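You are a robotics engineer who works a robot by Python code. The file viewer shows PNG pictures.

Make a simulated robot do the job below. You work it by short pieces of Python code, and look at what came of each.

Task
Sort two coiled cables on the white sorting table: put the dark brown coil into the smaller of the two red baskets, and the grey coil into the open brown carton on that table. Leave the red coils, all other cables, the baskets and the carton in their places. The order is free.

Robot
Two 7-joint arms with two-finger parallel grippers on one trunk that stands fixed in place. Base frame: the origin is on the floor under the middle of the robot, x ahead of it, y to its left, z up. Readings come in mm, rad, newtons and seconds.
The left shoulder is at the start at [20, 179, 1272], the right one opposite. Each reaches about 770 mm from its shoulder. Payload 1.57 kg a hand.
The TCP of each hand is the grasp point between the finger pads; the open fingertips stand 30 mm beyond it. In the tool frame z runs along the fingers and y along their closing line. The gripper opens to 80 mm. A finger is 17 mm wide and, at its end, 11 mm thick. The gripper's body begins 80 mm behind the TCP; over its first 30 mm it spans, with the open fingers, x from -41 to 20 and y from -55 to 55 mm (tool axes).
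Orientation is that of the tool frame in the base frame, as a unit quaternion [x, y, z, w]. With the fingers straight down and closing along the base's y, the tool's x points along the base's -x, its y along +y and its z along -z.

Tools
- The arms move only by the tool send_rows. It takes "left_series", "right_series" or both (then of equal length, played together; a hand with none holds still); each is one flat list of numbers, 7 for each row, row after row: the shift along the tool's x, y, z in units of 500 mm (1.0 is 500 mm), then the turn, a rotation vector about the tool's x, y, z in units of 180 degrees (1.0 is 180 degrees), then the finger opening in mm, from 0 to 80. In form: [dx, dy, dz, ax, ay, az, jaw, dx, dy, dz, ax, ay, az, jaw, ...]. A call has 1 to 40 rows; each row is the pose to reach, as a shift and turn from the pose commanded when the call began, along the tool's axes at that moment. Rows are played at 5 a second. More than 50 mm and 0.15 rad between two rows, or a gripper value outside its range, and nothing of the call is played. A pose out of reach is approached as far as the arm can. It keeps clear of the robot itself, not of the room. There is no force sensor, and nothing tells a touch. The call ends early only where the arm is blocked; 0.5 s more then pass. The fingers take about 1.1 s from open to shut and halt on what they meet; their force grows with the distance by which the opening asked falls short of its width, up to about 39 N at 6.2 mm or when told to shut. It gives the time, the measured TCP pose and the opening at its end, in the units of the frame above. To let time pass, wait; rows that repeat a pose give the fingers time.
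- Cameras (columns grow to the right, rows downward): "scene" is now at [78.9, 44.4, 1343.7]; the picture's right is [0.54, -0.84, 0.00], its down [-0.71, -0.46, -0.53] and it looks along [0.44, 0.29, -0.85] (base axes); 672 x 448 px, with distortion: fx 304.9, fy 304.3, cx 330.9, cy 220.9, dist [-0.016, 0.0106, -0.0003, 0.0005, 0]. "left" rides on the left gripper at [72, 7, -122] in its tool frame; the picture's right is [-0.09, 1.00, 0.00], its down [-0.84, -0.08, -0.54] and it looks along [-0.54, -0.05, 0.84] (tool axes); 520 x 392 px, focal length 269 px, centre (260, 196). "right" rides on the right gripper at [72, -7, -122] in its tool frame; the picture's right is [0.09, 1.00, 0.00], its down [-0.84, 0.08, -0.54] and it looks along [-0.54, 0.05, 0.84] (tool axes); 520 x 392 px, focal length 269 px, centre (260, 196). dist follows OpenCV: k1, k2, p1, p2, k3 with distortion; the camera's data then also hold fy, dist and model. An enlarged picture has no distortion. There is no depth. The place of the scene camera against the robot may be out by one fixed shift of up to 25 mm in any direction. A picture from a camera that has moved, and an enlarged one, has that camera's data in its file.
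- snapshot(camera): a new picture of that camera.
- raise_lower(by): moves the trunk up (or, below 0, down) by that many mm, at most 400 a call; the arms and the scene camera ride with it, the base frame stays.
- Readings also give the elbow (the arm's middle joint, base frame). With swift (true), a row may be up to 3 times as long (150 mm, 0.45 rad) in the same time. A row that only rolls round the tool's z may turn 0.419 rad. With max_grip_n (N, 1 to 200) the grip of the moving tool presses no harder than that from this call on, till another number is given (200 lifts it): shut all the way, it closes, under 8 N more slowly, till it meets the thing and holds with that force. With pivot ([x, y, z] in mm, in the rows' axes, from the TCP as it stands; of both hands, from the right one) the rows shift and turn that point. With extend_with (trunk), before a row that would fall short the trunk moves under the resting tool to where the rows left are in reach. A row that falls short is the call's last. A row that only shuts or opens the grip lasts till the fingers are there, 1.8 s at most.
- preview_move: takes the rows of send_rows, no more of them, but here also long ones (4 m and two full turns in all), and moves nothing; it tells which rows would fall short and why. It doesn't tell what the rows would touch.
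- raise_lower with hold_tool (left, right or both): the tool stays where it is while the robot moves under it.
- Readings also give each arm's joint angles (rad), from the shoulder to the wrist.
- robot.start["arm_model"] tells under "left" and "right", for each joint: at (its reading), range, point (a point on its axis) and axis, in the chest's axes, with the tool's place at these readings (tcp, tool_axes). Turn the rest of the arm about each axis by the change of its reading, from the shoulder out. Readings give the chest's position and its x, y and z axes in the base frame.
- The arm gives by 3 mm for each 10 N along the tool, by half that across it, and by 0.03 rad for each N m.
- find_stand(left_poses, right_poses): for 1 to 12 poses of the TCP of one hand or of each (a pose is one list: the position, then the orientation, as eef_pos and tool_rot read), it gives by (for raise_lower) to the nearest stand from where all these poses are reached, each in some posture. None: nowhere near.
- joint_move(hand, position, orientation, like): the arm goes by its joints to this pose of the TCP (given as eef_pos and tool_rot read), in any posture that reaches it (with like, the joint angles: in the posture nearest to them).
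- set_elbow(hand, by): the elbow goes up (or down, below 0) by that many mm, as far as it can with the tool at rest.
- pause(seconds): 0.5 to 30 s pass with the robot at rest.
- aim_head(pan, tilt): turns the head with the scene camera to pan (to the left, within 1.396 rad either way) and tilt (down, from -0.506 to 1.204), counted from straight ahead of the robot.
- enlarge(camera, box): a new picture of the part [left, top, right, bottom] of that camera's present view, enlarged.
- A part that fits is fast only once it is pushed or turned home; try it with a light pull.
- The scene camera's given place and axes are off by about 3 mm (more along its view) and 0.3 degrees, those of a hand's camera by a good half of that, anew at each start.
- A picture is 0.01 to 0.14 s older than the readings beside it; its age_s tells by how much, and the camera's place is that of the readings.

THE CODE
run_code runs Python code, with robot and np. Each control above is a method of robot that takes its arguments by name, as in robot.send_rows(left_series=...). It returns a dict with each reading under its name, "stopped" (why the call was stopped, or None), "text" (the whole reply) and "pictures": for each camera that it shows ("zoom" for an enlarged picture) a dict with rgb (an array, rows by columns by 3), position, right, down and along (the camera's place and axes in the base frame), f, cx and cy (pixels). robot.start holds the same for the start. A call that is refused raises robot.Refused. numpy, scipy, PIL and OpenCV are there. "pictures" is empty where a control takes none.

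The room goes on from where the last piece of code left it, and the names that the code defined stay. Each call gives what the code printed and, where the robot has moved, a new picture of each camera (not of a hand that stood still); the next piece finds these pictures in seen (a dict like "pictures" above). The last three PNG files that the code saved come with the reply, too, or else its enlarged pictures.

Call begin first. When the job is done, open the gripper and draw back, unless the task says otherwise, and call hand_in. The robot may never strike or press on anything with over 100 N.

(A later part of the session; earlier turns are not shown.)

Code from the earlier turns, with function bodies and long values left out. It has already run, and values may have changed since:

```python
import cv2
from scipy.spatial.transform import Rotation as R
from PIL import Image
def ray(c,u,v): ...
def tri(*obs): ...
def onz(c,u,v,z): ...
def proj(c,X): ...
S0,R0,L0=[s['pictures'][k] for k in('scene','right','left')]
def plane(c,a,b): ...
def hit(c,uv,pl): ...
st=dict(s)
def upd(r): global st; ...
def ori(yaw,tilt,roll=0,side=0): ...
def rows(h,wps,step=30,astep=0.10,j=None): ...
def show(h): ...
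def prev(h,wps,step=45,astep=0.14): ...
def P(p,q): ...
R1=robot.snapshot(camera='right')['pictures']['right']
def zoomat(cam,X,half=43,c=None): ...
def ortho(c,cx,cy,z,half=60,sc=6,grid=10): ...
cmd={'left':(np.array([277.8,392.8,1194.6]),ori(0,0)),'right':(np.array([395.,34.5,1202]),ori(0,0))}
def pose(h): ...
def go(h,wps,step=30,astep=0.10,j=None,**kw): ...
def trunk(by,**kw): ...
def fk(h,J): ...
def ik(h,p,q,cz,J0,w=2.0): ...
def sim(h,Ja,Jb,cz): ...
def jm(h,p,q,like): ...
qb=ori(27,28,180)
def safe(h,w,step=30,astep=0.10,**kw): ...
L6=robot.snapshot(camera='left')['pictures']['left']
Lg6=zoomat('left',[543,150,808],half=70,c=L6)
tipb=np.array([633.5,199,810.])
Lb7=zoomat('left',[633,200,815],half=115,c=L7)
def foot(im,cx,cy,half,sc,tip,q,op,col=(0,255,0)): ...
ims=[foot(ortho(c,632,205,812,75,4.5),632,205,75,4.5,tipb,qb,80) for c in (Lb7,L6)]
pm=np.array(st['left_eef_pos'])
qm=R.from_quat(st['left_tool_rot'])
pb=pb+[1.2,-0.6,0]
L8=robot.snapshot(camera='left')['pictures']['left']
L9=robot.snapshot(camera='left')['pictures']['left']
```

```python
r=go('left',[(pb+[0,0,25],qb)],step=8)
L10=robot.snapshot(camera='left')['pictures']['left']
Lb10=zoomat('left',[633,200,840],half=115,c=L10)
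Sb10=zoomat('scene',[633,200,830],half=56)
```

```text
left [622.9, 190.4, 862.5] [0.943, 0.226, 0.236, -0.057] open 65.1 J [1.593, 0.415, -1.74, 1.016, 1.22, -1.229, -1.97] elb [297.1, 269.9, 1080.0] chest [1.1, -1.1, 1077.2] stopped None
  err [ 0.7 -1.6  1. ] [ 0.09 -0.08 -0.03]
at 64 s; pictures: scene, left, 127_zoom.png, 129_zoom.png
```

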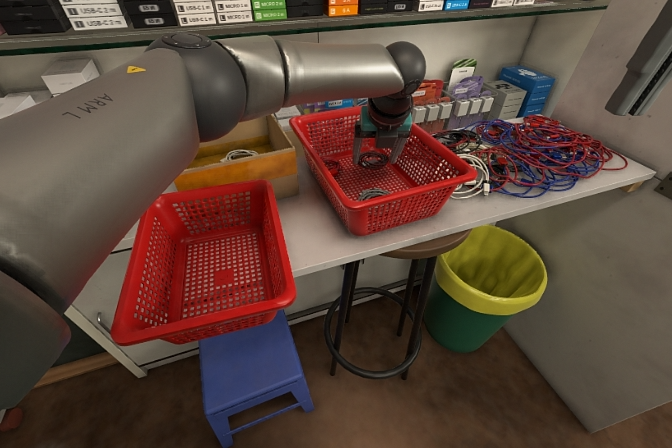

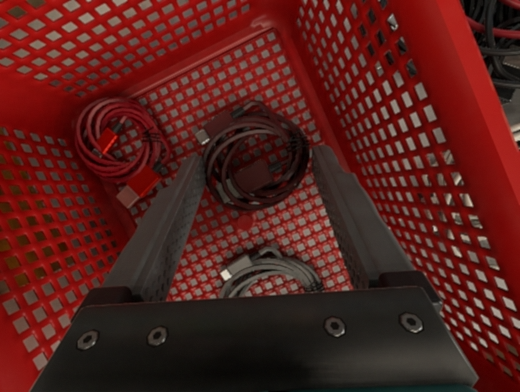

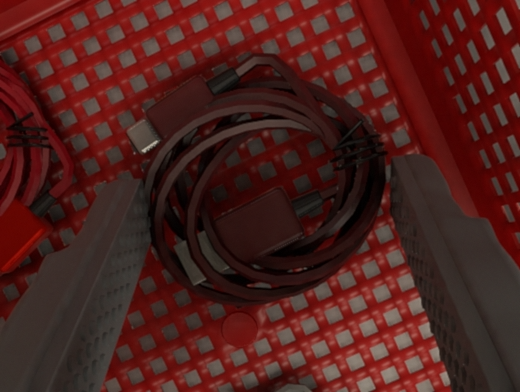

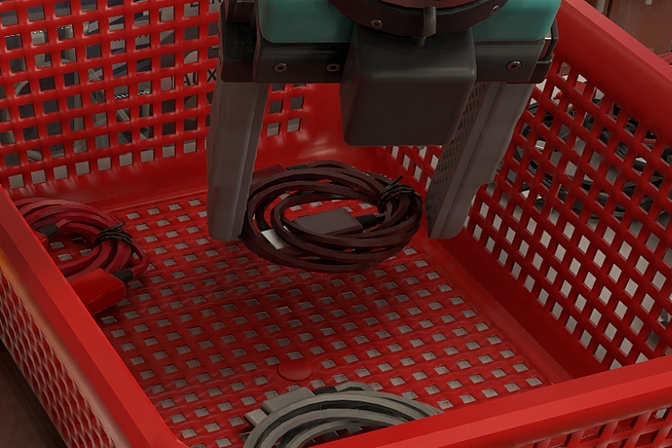

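```python
r=safe('left',[(pb+[-15,0,110],qb),(pb+[-50,0,140],qb)],step=20)
r=trunk(100)
qs=ori(42,28,180);tips=np.array([311,333,810.]);ps=tips-qs.apply([0,0,30]);print(ps)
print(ik('left',ps,qs,1175,np.array(st['left_joint angles'])))
r=safe('left',[([430,260,1050],ori(35,28,180)),(ps+[0,0,150],qs)],step=22)
upd(robot.aim_head(pan=0.7,tilt=1.0));
```

```text
left [571.5, 192.5, 979.4] [0.943, 0.226, 0.236, -0.057] open 65.1 J [1.81, 0.576, -1.674, 1.353, 1.295, -1.484, -1.894] elb [270.9, 312.4, 1137.6] chest [-0.2, 0.7, 1080.9] stopped None
  err [-0.7  0.5  2.9] [ 0.09 -0.08 -0.03]
left [573.4, 192.7, 1077.3] [0.943, 0.226, 0.235, -0.058] open 65.1 J [1.824, 0.572, -1.693, 1.347, 1.311, -1.477, -1.894] elb [274.6, 310.3, 1239.0] chest [1.1, 1.0, 1178.2] stopped None
  err [1.2 0.7 0.8]
right [473.8, -90.0, 1186.1] [-0.221, 0.975, -0.001, 0.0] open 4.8 J [2.065, 0.335, -1.658, 1.066, -1.194, 1.861, -2.819] elb [270.7, -248.1, 1310.3] chest [1.1, 1.0, 1178.2] stopped None
  err [ 3.8  0.  -3.9]
[300.53343912 323.57586626 836.48842779]
(array([ 1.37,  1.37, -2.04,  2.35,  0.55, -1.32, -1.14]), 0.1, array([  98.,  460., 1146.]))
Traceback (most recent call last):
  File "code28", line 6, in <module>
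    r=safe('left',[([430,260,1050],ori(35,28,180)),(ps+[0,0,150],qs)],step=22)
  File "code20", line 4, in safe
    if 'every row' not in t: raise RuntimeError(t)
                             ^^^^^^^^^^^^^^^^^^^^^
RuntimeError: left hand would fall short: row 16 (row 16: joint 4 at its end (1 is at the shoulder); short by 8.0 mm and 0.0 rad; the last pose is in reach with the trunk moved by 50.0 mm; with extend_with the robot looks for a place from which the rows are in reach)
at 68 s; pictures: scene, right, left
```

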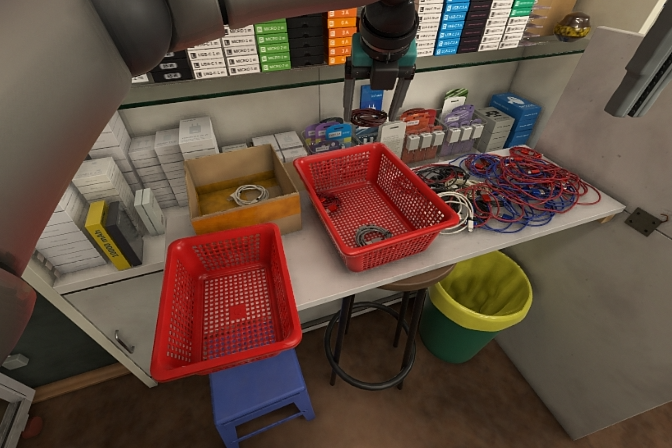

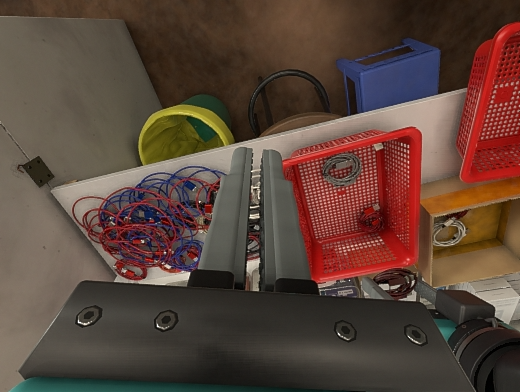

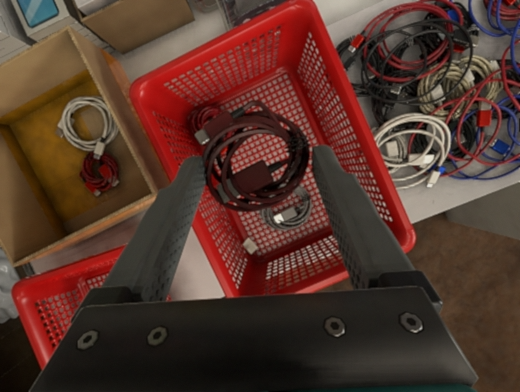

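```python
r=trunk(100)
print(ik('left',ps,qs,1275,np.array(st['left_joint angles'])))
r=safe('left',[([440,260,1080],ori(35,24,180)),(ps+[8,8,135],qs)],step=22)
upd(robot.aim_head(pan=0.7,tilt=1.05));
```

```text
left [572.4, 191.9, 1176.5] [0.943, 0.227, 0.235, -0.058] open 65.1 J [1.834, 0.569, -1.7, 1.344, 1.319, -1.475, -1.895] elb [271.2, 311.6, 1339.1] chest [0.1, -0.2, 1276.3] stopped None
  err [ 0.2 -0.1  0. ]
right [473.0, -89.5, 1287.8] [-0.221, 0.975, -0.001, 0.0] open 4.8 J [2.07, 0.33, -1.658, 1.059, -1.192, 1.866, -2.82] elb [271.4, -247.5, 1411.1] chest [0.1, -0.2, 1276.3] stopped None
  err [ 3.   0.5 -2.2]
(array([ 1.08,  1.17, -2.04,  2.06,  0.34, -1.15, -0.95]), 0.1, array([ 134.,  438., 1200.]))
left [308.8, 332.5, 972.5] [0.907, 0.346, 0.224, -0.085] open 65.1 J [1.45, 1.443, -1.974, 2.381, 0.675, -1.347, -1.264] elb [81.3, 465.8, 1259.8] chest [-1.1, -0.5, 1275.5] stopped None
  err [0.3 0.9 1. ] [-0.22  0.17 -0.25]
at 75 s; pictures: scene, right, left
```

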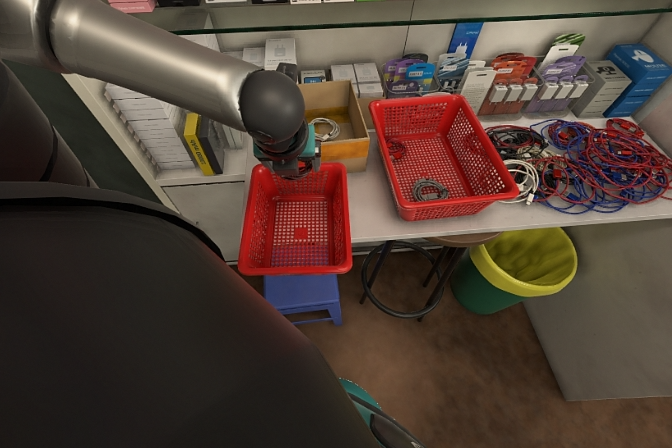

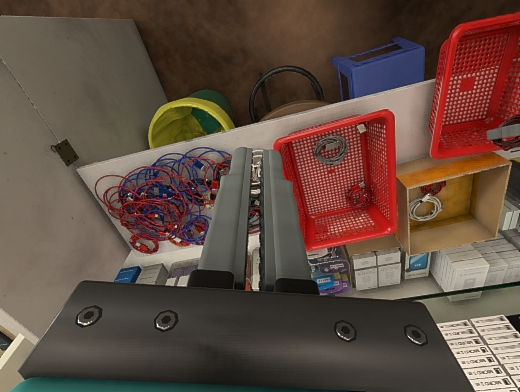

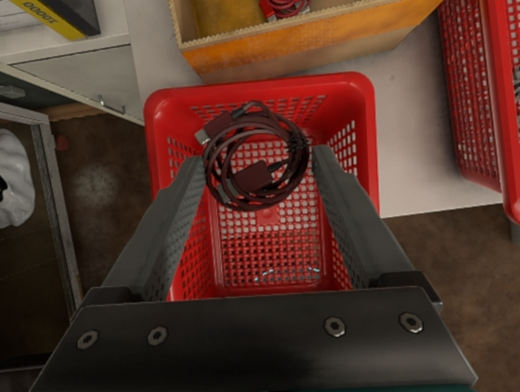

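```python
L11=seen['left'];S11=seen['scene'];R11=seen['right']
Ls11=zoomat('left',[285,308,803],half=110,c=L11)
print('dot',tri((L11,269,216),(L0,211,78)),tri((L11,269,216),(R1,473,74)))
im=foot(ortho(Ls11,290,310,804,120,3,20),290,310,120,3,tips,qs,76)
im2=foot(ortho(L11,290,310,888,180,2,20),290,310,180,2,tips-qs.apply([0,0,88]),qs,96)
Image.fromarray(np.hstack([im,im2])).save('os.png')
```

```text
dot (array([277.5, 306.3, 817.5]), [2.5, 2.5]) (array([278.6, 303.7, 803.6]), [3.9, 3.9])
at 75 s; pictures: os.png
```

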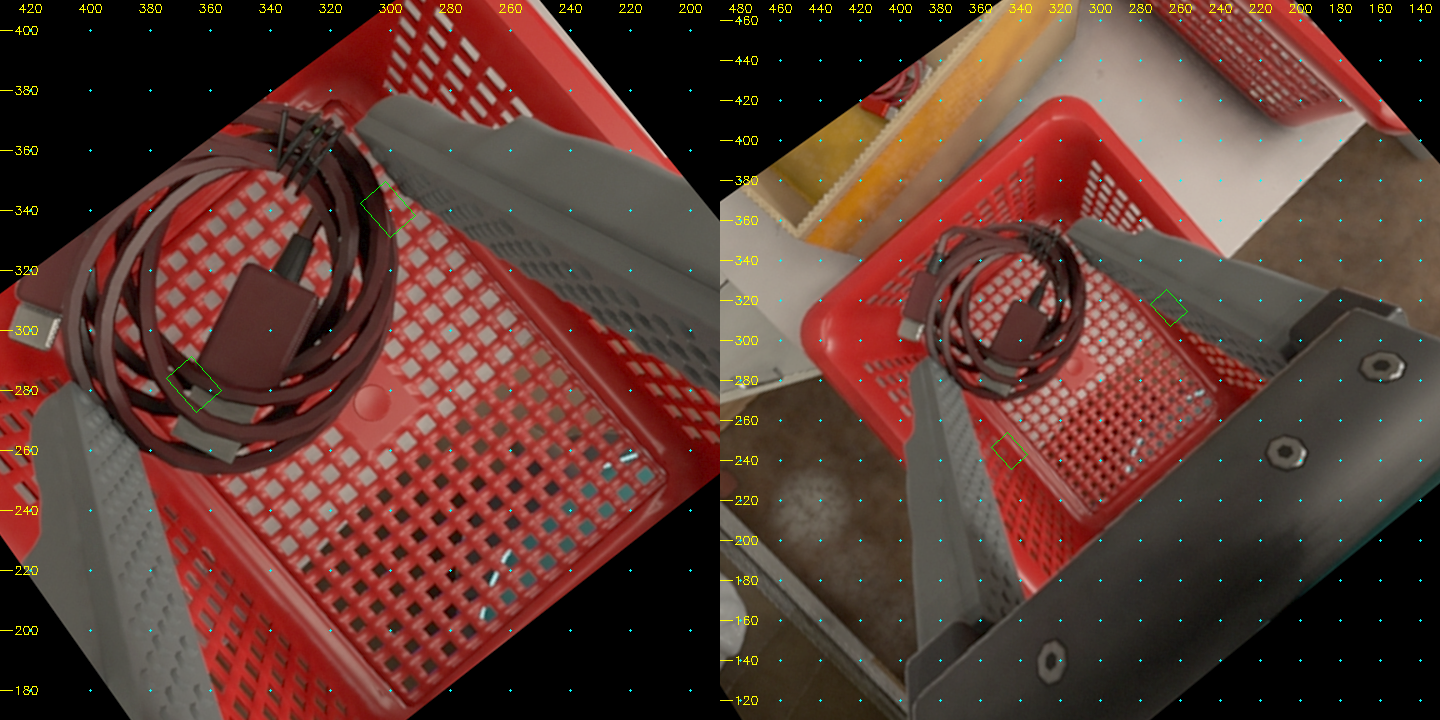

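```python
qs=ori(41.5,28,180);tips=np.array([305,331,810.]);ps=tips-qs.apply([0,0,30]);print(ps)
r=safe('left',[(ps+[0,0,80],qs),(ps+[0,0,14],qs)],step=18)
for dz in (5,0):
    r=go('left',[(ps+[0,0,dz],qs)],step=5)
    if np.array(st['left_eef_pos'])[2]-(ps[2]+dz)>2.5: break
Sb=zoomat('scene',[305,331,830],half=70)
Rb=zoomat('right',[305,331,830],half=50)
```

```text
[294.45159762 321.66756191 836.48842779]
left [294.9, 321.0, 852.3] [0.906, 0.346, 0.229, -0.086] open 65.1 J [1.182, 1.185, -2.149, 2.122, 0.333, -1.173, -0.915] elb [138.6, 437.4, 1215.9] chest [-1.3, 0.6, 1280.1] stopped None
  err [ 0.4 -0.7  1.8] [ 0.09 -0.33  0.27]
left [293.2, 320.4, 842.7] [0.906, 0.346, 0.229, -0.086] open 65.1 J [1.159, 1.164, -2.149, 2.091, 0.319, -1.157, -0.897] elb [138.4, 434.7, 1212.7] chest [-1.1, 0.6, 1280.1] stopped None
  err [-1.3 -1.3  1.2] [ 0.09 -0.33  0.27]
left [294.6, 322.8, 837.6] [0.906, 0.346, 0.228, -0.086] open 65.1 J [1.147, 1.152, -2.149, 2.073, 0.311, -1.148, -0.887] elb [141.4, 436.3, 1205.8] chest [-1.0, 0.6, 1280.1] stopped None
  err [0.1 1.1 1.1] [ 0.06 -0.23  0.28]
at 78 s; pictures: scene, left, 147_zoom.png, 149_zoom.png
```

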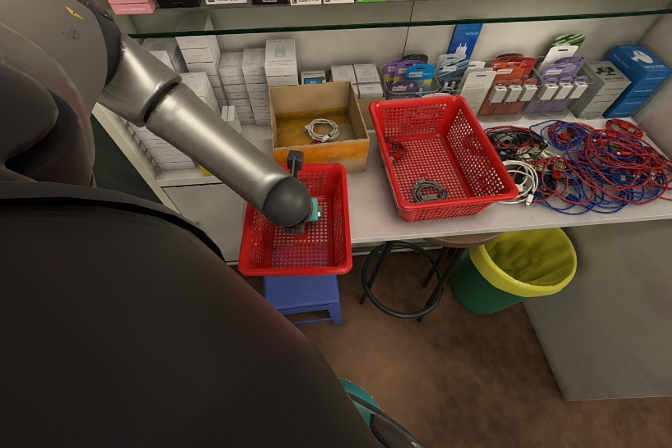

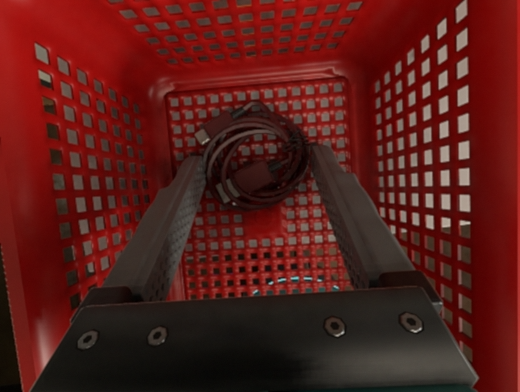

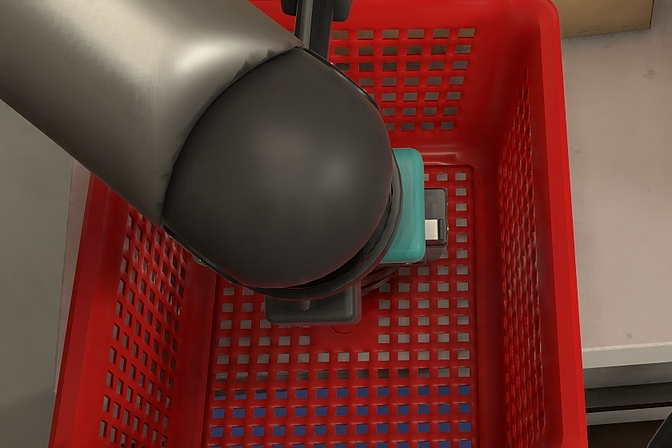

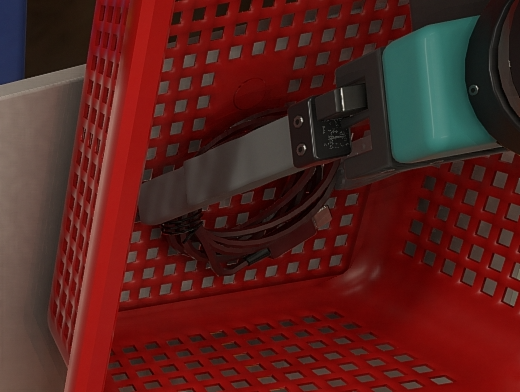

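```python
r=go('left',[(ps+[0,0,-2.2],qs)],step=5)
r=go('left',[(cmd['left'][0],qs)],j=77)
upd(robot.pause(seconds=0.5))
r=safe('left',[(ps+[0,0,30],qs)],step=10)
r=safe('left',[(ps+[12,10,135],qs)],step=20)
L12=robot.snapshot(camera='left')['pictures']['left']
Ls12=zoomat('left',[305,331,810],half=110,c=L12)
```

```text
left [294.9, 322.1, 835.3] [0.906, 0.346, 0.228, -0.086] open 65.1 J [1.141, 1.148, -2.149, 2.066, 0.309, -1.147, -0.883] elb [140.6, 435.4, 1210.2] chest [-1.1, 0.6, 1280.1] stopped None
  err [0.4 0.4 1. ] [ 0.06 -0.23  0.28]
left [294.7, 322.1, 835.2] [0.908, 0.342, 0.228, -0.085] open 77.1 J [1.141, 1.152, -2.15, 2.068, 0.304, -1.141, -0.89] elb [140.1, 434.9, 1205.8] chest [-1.1, 0.6, 1280.1] stopped None
  err [0.2 0.4 0.9] [ 0.04 -0.18 -0.24]
left [294.3, 321.8, 867.9] [0.908, 0.342, 0.228, -0.085] open 77.1 J [1.21, 1.229, -2.128, 2.171, 0.36, -1.192, -0.965] elb [128.1, 445.7, 1223.2] chest [-1.1, 0.6, 1280.1] stopped None
  err [-0.2  0.1  1.4] [ 0.04 -0.18 -0.24]
left [308.5, 333.6, 972.9] [0.908, 0.342, 0.228, -0.085] open 77.1 J [1.433, 1.45, -1.969, 2.384, 0.654, -1.34, -1.265] elb [78.9, 464.0, 1258.3] chest [-1.1, 0.6, 1280.1] stopped None
  err [2.  1.9 1.4] [ 0.04 -0.18 -0.24]
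at 83 s; pictures: scene, left, 159_zoom.png
```

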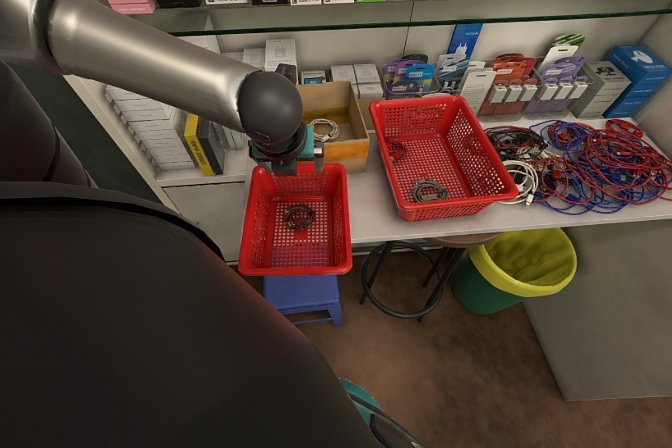

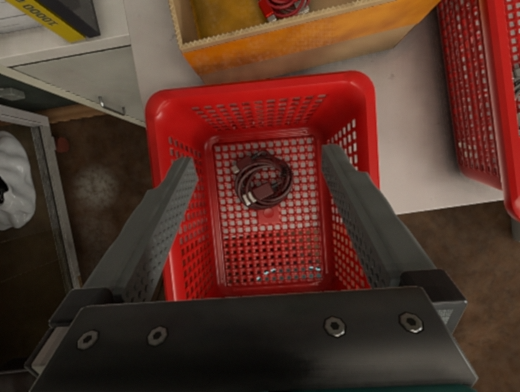

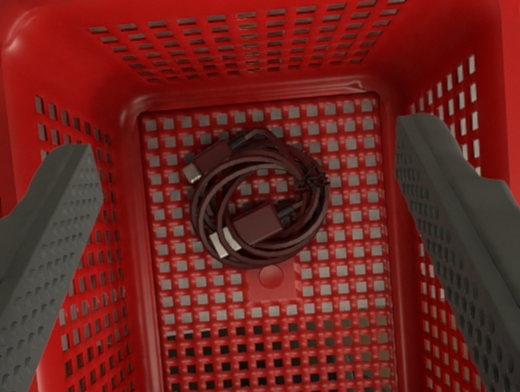

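```python
r=safe('left',[([340,360,1010],ori(42,26,180)),([440,425,1010],ori(45,26,180))],step=25)
L13=robot.snapshot(camera='left')['pictures']['left']
r=safe('left',[([490,350,1010],ori(45,26,180))],step=25)
L14=robot.snapshot(camera='left')['pictures']['left']
Image.fromarray(np.hstack([ortho(c,500,455,805,170,2,20) for c in (L13,L14)])).save('oc.png')
Image.fromarray(np.hstack([ortho(c,500,455,906,170,2,20) for c in (L13,L14)])).save('oc2.png')
```

```text
left [439.3, 426.4, 1013.3] [0.901, 0.371, 0.208, -0.086] open 77.1 J [1.574, 1.279, -1.848, 1.733, 1.061, -1.185, -1.747] elb [128.3, 448.9, 1273.3] chest [0.4, 0.5, 1282.1] stopped None
  err [-0.7  1.4  3.3] [ 0.04  0.02 -0.23]
left [491.5, 350.9, 1012.1] [0.901, 0.371, 0.208, -0.087] open 77.1 J [1.541, 1.014, -1.808, 1.62, 1.07, -1.262, -1.613] elb [198.7, 413.0, 1272.4] chest [0.3, 0.6, 1282.1] stopped None
  err [1.5 0.9 2.1] [ 0.14  0.06 -0.21]
at 86 s; pictures: scene, left, oc.png, oc2.png
```

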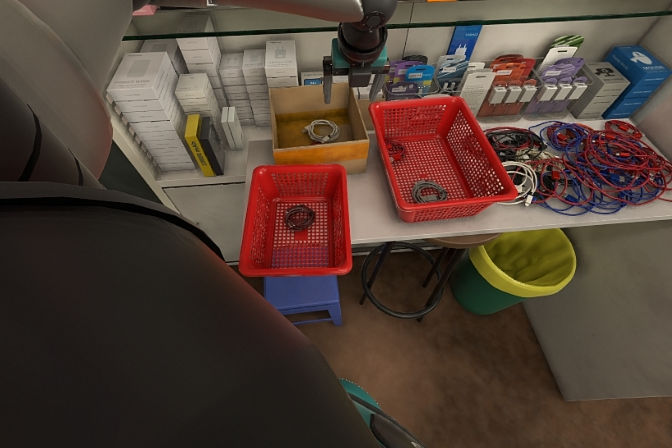

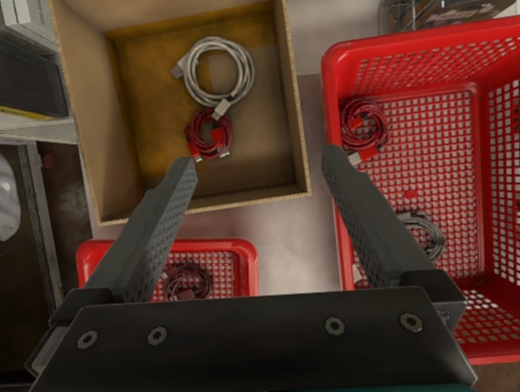

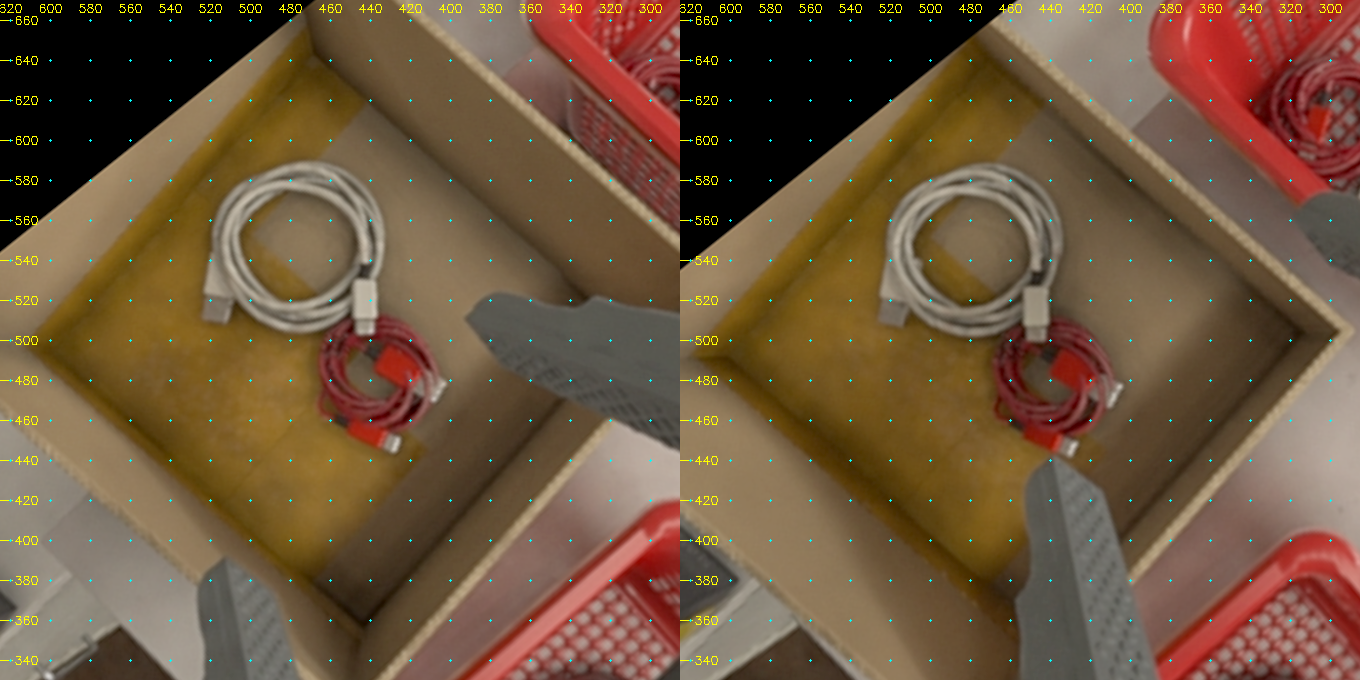

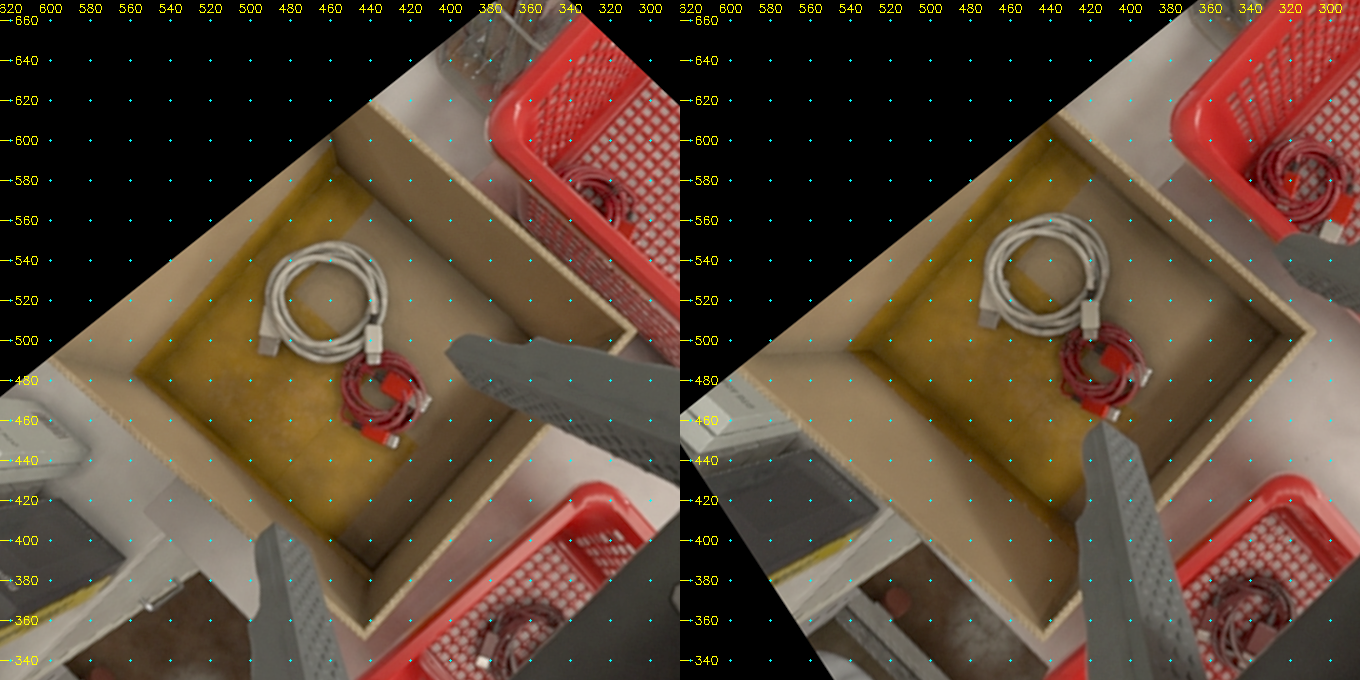

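```python
qg=ori(-37,5);tipg=np.array([560.5,173.8,807.]);pg=tipg-qg.apply([0,0,30])
qc=ori(133,5);cen=np.array([469.3,507,0]);rel=R.from_euler('z',170,degrees=True).apply(tipg-[541,150.5,0]);tipc=cen+rel;pc=tipc-qc.apply([0,0,30])
print(pg,pc)
for cz in (1080,1110,1140):
  print(cz)
  for p,q,j7 in ((pg,qg,0),(pg+[0,0,130],qg,0),(pc+[0,0,130],qc,2.4),(pc,qc,2.4)):
    print(ik('left',p,q,cz,np.array([1.7,0.5,-1.7,0.8,1.3,-1.6,j7])))
im=foot(ortho(Lg6,545,155,812,55),545,155,55,6,tipg,qg,35)
Image.fromarray(im).save('og.png')
```

```text
[558.41182987 175.37354906 836.88584094] [447.83344849 485.52786857 836.88584094]
1080
(array([ 1.49,  0.46, -1.54,  0.94,  1.53, -1.44, -0.17]), 0.0, array([ 292.,  284., 1060.]))
(array([ 1.72,  0.43, -1.48,  0.86,  1.59, -1.68, -0.2 ]), 0.0, array([ 294.,  274., 1123.]))
(array([ 1.8 ,  0.96, -1.61,  0.8 ,  1.49, -1.82,  2.14]), 0.0, array([ 205.,  402., 1123.]))
(array([ 1.53,  1.01, -1.64,  0.89,  1.55, -1.53,  2.2 ]), 0.0, array([ 198.,  411., 1070.]))
1110
(array([ 1.44,  0.45, -1.55,  0.91,  1.52, -1.38, -0.18]), 0.0, array([ 292.,  281., 1075.]))
(array([ 1.67,  0.45, -1.5 ,  0.91,  1.58, -1.63, -0.18]), 0.0, array([ 293.,  280., 1138.]))
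(array([ 1.74,  0.99, -1.61,  0.86,  1.5 , -1.76,  2.17]), 0.0, array([ 200.,  408., 1140.]))
(array([ 1.46,  0.99, -1.64,  0.86,  1.56, -1.46,  2.19]), 0.0, array([ 201.,  408., 1088.]))
1140
(array([ 1.39,  0.43, -1.56,  0.87,  1.5 , -1.33, -0.21]), 0.0, array([ 292.,  275., 1090.]))
(array([ 1.61,  0.46, -1.51,  0.94,  1.57, -1.57, -0.17]), 0.0, array([ 293.,  284., 1153.]))
(array([ 1.68,  1.01, -1.62,  0.89,  1.52, -1.69,  2.19]), 0.0, array([ 198.,  411., 1158.]))
(array([ 1.39,  0.96, -1.63,  0.81,  1.57, -1.4 ,  2.18]), 0.0, array([ 206.,  402., 1104.]))
at 86 s; pictures: og.png
```

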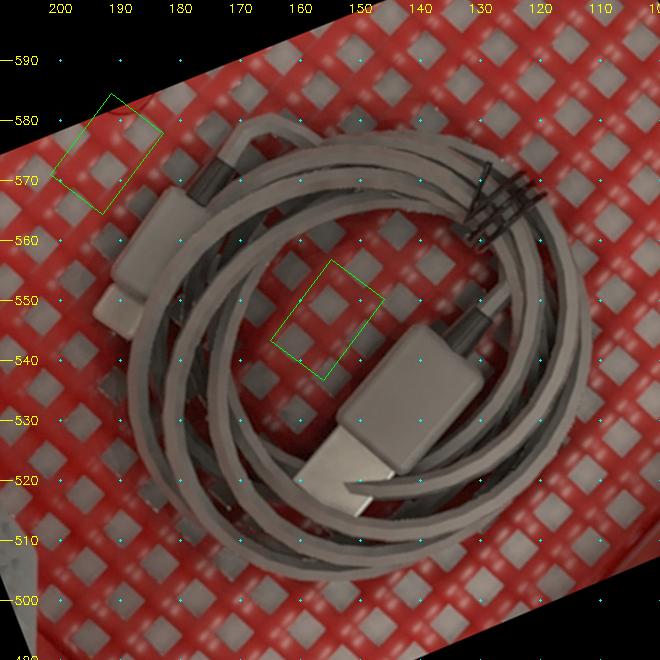

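```python
r=safe('left',[([490,270,1100],ori(-100,0)),([540,180,1150],qg)],j=35)
r=trunk(-165)
upd(robot.aim_head(pan=0.45,tilt=0.75));
r=safe('left',[(pg+[0,0,100],qg),(pg+[0,0,40],qg)],step=20)
L15=robot.snapshot(camera='left')['pictures']['left']
Lg15=zoomat('left',[548,158,812],half=90,c=L15)
Rg15=zoomat('right',[548,158,820],half=50)
Image.fromarray(foot(ortho(Lg15,545,155,812,55),545,155,55,6,tipg,qg,35)).save('og.png')
Image.fromarray(Lg15['rgb']).save('a.png');Image.fromarray(Rg15['rgb']).save('b.png')
```

```text
left [540.1, 180.7, 1150.9] [0.316, 0.948, -0.012, 0.042] open 35.1 J [1.745, 0.529, -1.597, 1.058, 1.677, -1.613, -0.108] elb [282.7, 302.9, 1322.7] chest [0.3, 0.3, 1276.8] stopped None
  err [0.1 0.7 0.9] [ 0.17 -0.13  0.14]
left [540.3, 179.2, 986.0] [0.317, 0.947, -0.012, 0.042] open 35.1 J [1.742, 0.531, -1.595, 1.061, 1.676, -1.609, -0.11] elb [279.8, 306.1, 1160.4] chest [-0.0, 0.1, 1115.3] stopped None
  err [ 0.3 -0.8  1. ]
right [472.3, -91.5, 1124.5] [-0.221, 0.975, -0.001, 0.001] open 4.8 J [2.063, 0.335, -1.656, 1.068, -1.196, 1.859, -2.817] elb [271.0, -249.3, 1246.7] chest [-0.0, 0.1, 1115.3] stopped None
  err [ 2.3 -1.5 -0.5]
left [559.4, 175.9, 878.3] [0.317, 0.947, -0.012, 0.041] open 35.1 J [1.531, 0.461, -1.602, 0.937, 1.583, -1.424, -0.171] elb [292.0, 285.2, 1102.5] chest [-0.1, 0.2, 1115.3] stopped None
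  err [1.  0.5 1.4] [ 0.21 -0.03 -0.01]
at 96 s; pictures: scene, right, left, og.png, a.png, b.png
```

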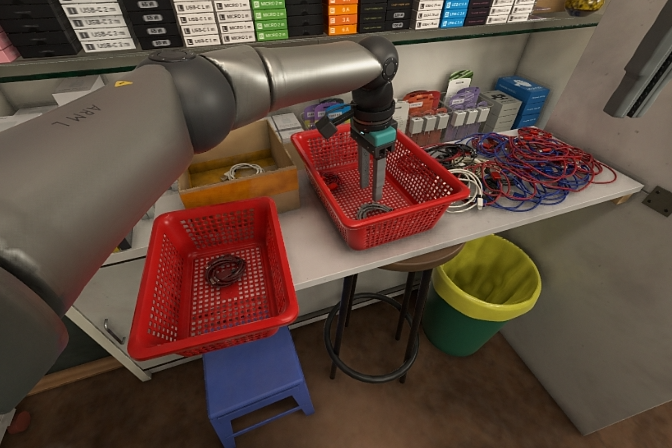

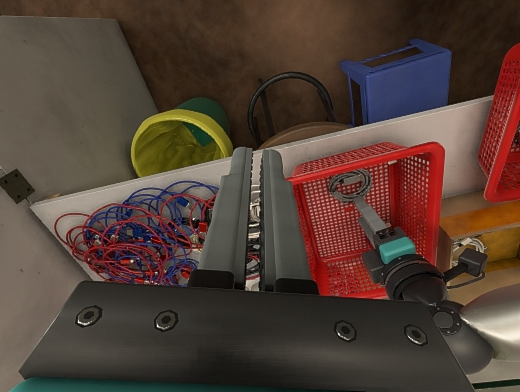

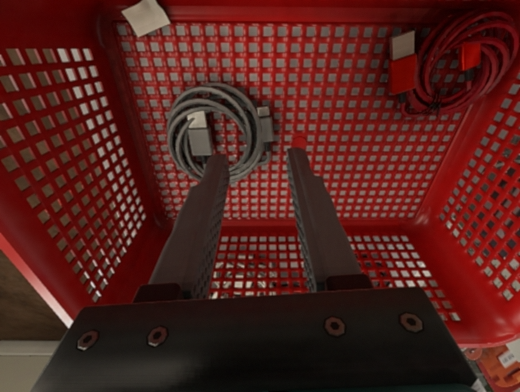

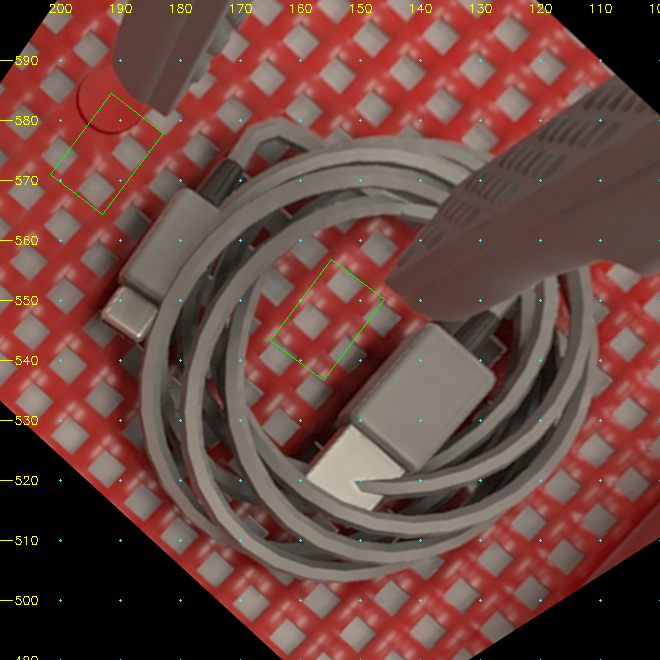

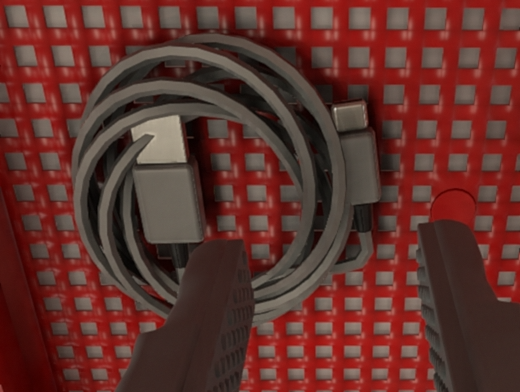

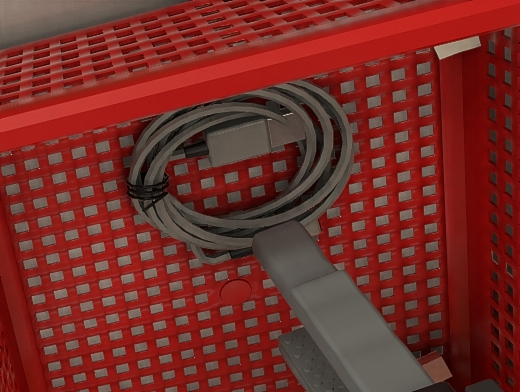

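```python
for dz in (18,10,5):
    r=go('left',[(pg+[0,0,dz],qg)],step=8)
    if np.array(st['left_eef_pos'])[2]-(pg[2]+dz)>3: break
Lg16=zoomat('left',[548,158,812],half=100)
Rg16=zoomat('right',[548,158,820],half=45)
```

```text
left [559.7, 174.4, 857.0] [0.316, 0.948, -0.012, 0.042] open 35.1 J [1.491, 0.456, -1.602, 0.925, 1.566, -1.388, -0.175] elb [293.1, 281.0, 1089.9] chest [-0.0, 0.1, 1115.2] stopped None
  err [ 1.3 -1.   2.1] [ 0.17 -0.13  0.14]
left [558.2, 174.7, 847.8] [0.317, 0.947, -0.012, 0.042] open 35.1 J [1.475, 0.454, -1.604, 0.927, 1.559, -1.374, -0.173] elb [290.5, 281.7, 1087.0] chest [0.1, 0.1, 1115.2] stopped None
  err [-0.2 -0.7  0.9] [ 0.18 -0.14 -0.01]
left [558.6, 175.5, 842.4] [0.317, 0.947, -0.012, 0.042] open 35.1 J [1.464, 0.452, -1.602, 0.916, 1.555, -1.365, -0.18] elb [294.3, 280.1, 1084.9] chest [-0.0, 0.1, 1115.2] stopped None
  err [0.2 0.1 0.5] [ 0.18 -0.14 -0.01]
at 98 s; pictures: scene, left, 183_zoom.png, 185_zoom.png
```

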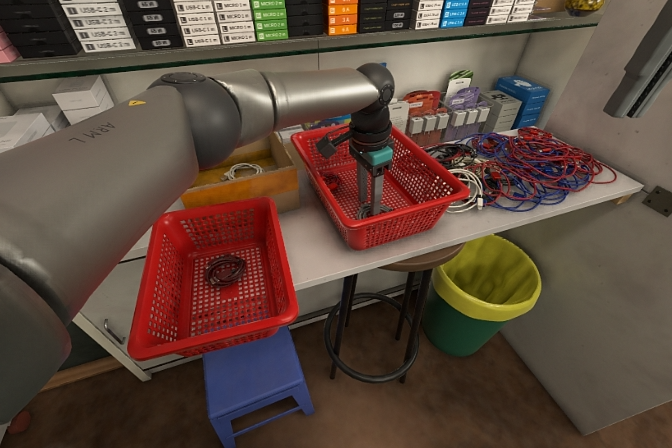

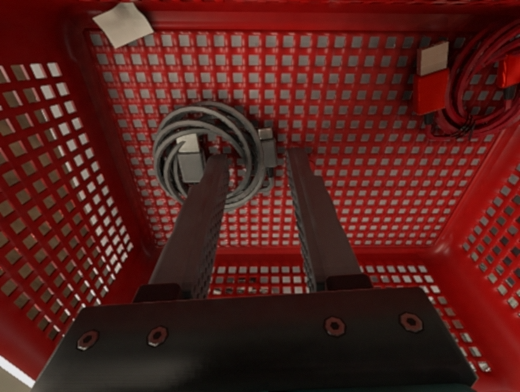

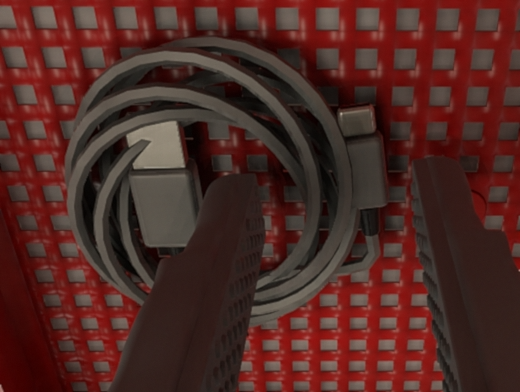

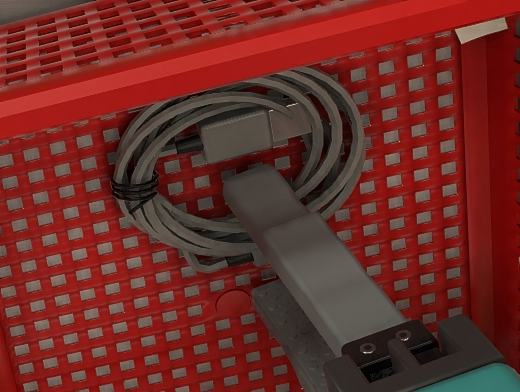

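```python
r=go('left',[(pg+[0,0,-0.3],qg)],step=3)
if np.array(st['left_eef_pos'])[2]-(pg[2]-0.3)<2.5:
    r=go('left',[(cmd['left'][0],qg)],j=0,max_grip_n=20)
    upd(robot.pause(seconds=0.6));show('left')
Lg17=zoomat('left',[548,158,812],half=100)
Rg17=zoomat('right',[548,158,820],half=45)
```

```text
left [558.6, 176.0, 838.4] [0.317, 0.947, -0.012, 0.042] open 35.1 J [1.457, 0.45, -1.602, 0.911, 1.552, -1.358, -0.182] elb [289.7, 280.0, 1082.1] chest [-0.0, 0.1, 1115.2] stopped None
  err [0.2 0.6 1.8] [ 0.18 -0.14 -0.01]
left [558.6, 175.9, 838.4] [0.317, 0.947, -0.012, 0.042] open 21.4 J [1.457, 0.45, -1.602, 0.911, 1.552, -1.358, -0.182] elb [289.7, 280.0, 1082.1] chest [-0.0, 0.1, 1115.2] stopped None
  err [0.2 0.5 1.8] [ 0.18 -0.14 -0.01]
left [558.6, 175.9, 838.4] [0.317, 0.947, -0.012, 0.042] open 21.4 J [1.457, 0.45, -1.602, 0.911, 1.552, -1.358, -0.182] elb [289.7, 280.0, 1082.1] chest [-0.0, 0.1, 1115.2] stopped None
at 101 s; pictures: scene, left, 191_zoom.png, 193_zoom.png
```

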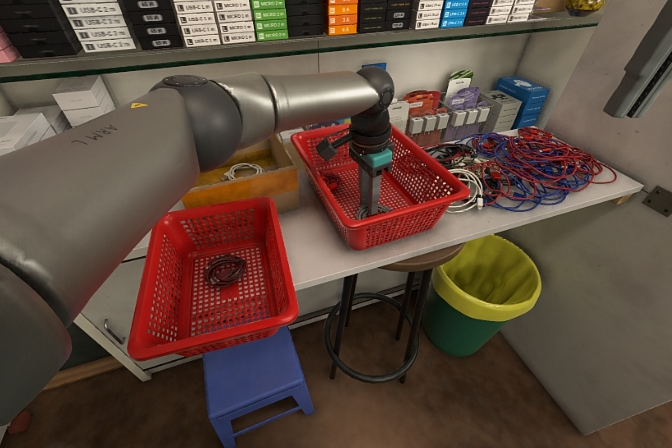

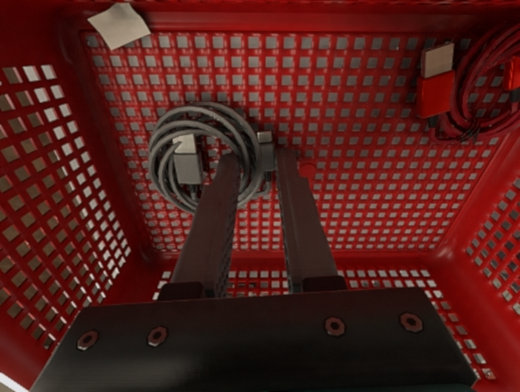

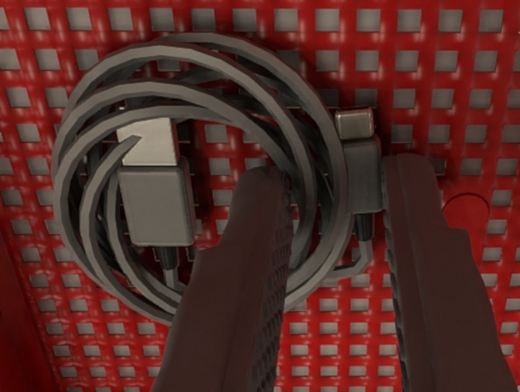

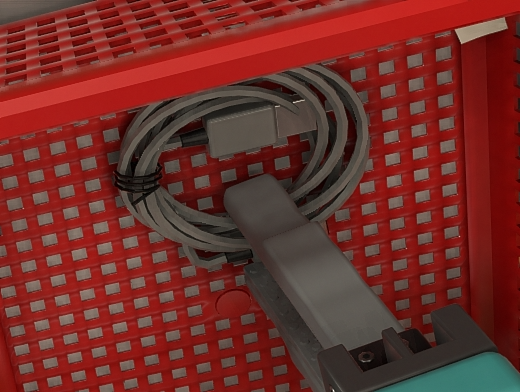

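```python
r=go('left',[(pg+[0,0,30],qg)],step=8)
upd(robot.pause(seconds=1));show('left')
Lg18=zoomat('left',[548,158,842],half=100)
Rg18=zoomat('right',[548,158,850],half=45)
Sg18=zoomat('scene',[548,158,850],half=50)
```

```text
left [559.0, 175.1, 868.8] [0.317, 0.947, -0.012, 0.042] open 21.4 J [1.517, 0.463, -1.614, 0.939, 1.583, -1.4, -0.168] elb [292.8, 282.4, 1100.4] chest [0.0, 0.3, 1116.8] stopped None
  err [ 0.6 -0.3  1.9] [ 0.18 -0.14 -0.01]
left [559.0, 175.1, 868.4] [0.317, 0.947, -0.012, 0.042] open 21.4 J [1.515, 0.463, -1.614, 0.939, 1.581, -1.4, -0.168] elb [292.8, 282.4, 1100.4] chest [0.0, 0.3, 1116.8] stopped None
at 103 s; pictures: scene, left, 198_zoom.png, 200_zoom.png, 202_zoom.png
```

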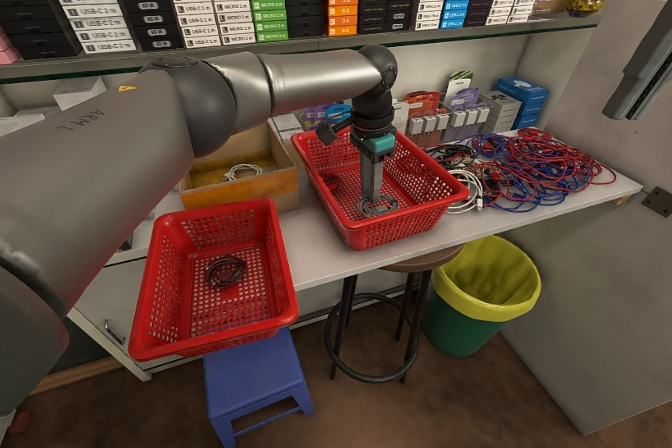

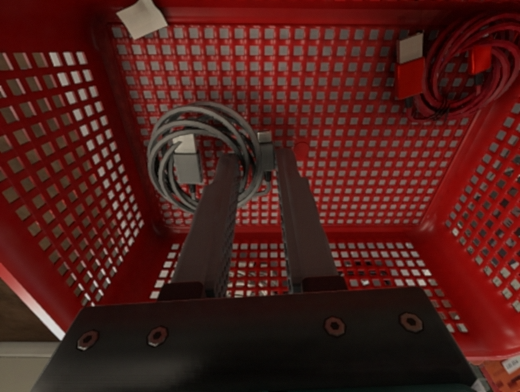

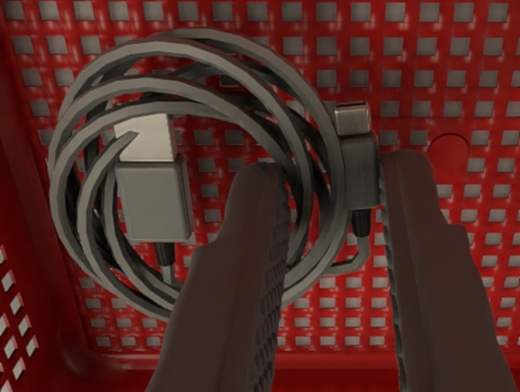

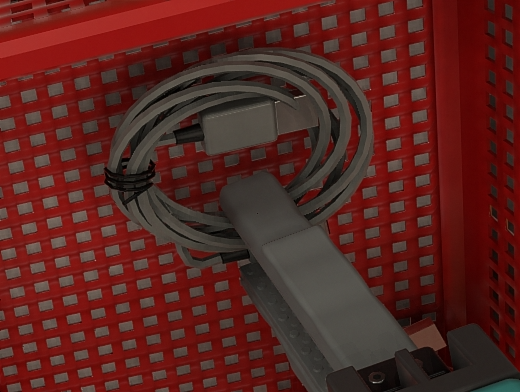

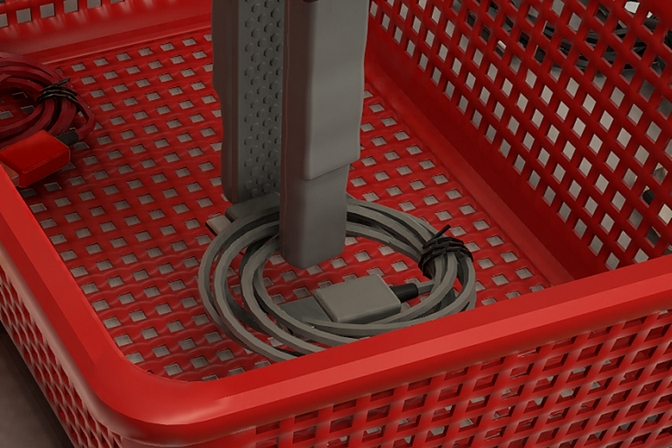

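```python
r=safe('left',[(pg+[0,0,80],qg),([545,195,975],qg)],step=18)
r=safe('left',[([530,215,975],ori(48,0)),([515,235,975],ori(133,5))],step=20,astep=0.09)
Rg19=zoomat('right',[530,250,950],half=60)
```

```text
left [544.5, 194.3, 975.1] [0.317, 0.947, -0.012, 0.042] open 21.4 J [1.684, 0.546, -1.532, 1.038, 1.614, -1.618, -0.148] elb [280.8, 306.8, 1147.2] chest [0.1, 0.3, 1116.8] stopped None
  err [-0.5 -0.7  0.1] [ 0.18 -0.14 -0.01]
left [514.9, 234.0, 974.0] [0.917, -0.398, -0.039, -0.017] open 21.1 J [1.731, 0.585, -1.646, 1.049, 1.651, -1.73, 2.784] elb [277.4, 316.0, 1161.1] chest [0.4, 0.1, 1121.6] stopped None
  err [-0.1 -1.  -1. ] [-0.09 -0.09  0.08]
at 112 s; pictures: scene, left, 209_zoom.png
```

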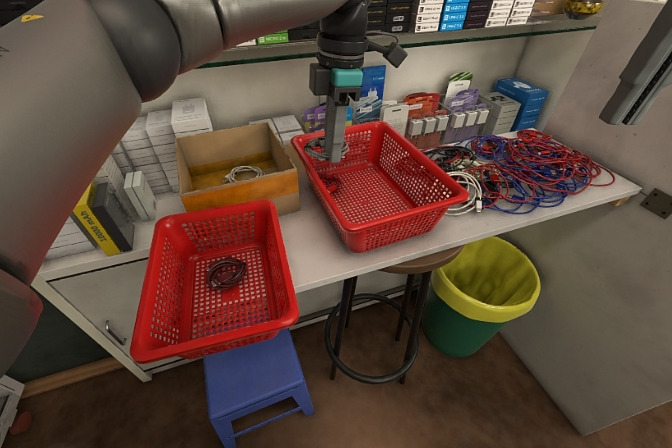

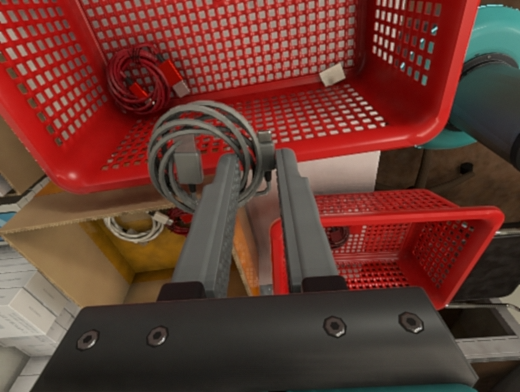

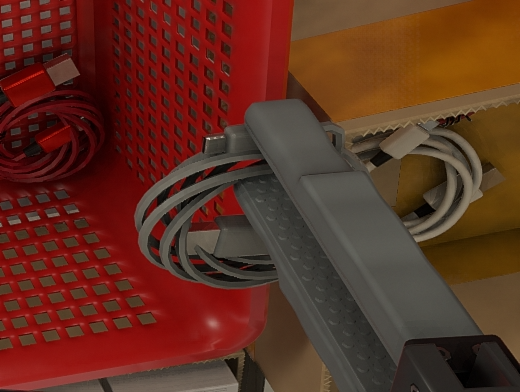

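```python
r=safe('left',[([475,400,975],qc),(pc+[0,0,128],qc)],step=20)
upd(robot.aim_head(pan=0.75,tilt=0.6));
L20=robot.snapshot(camera='left')['pictures']['left']
S20=zoomat('scene',[460,495,940],half=110)
im=foot(ortho(L20,470,490,806,110,3,20),470,490,110,3,tipc,qc,35)
cv2.circle(im,(int((600-507)*3),int((580-469.3)*3)),39*3,(0,255,0),1)
Image.fromarray(im).save('oc.png');Image.fromarray(S20['rgb']).save('a.png')
```

```text
left [450.1, 485.3, 965.7] [0.916, -0.398, -0.038, -0.017] open 21.1 J [1.707, 0.997, -1.621, 0.864, 1.515, -1.717, 2.18] elb [201.4, 406.2, 1150.3] chest [0.2, -0.1, 1124.3] stopped None
  err [ 2.3 -0.2  0.8] [-0.13 -0.19  0.03]
at 117 s; pictures: scene, left, oc.png, a.png
```

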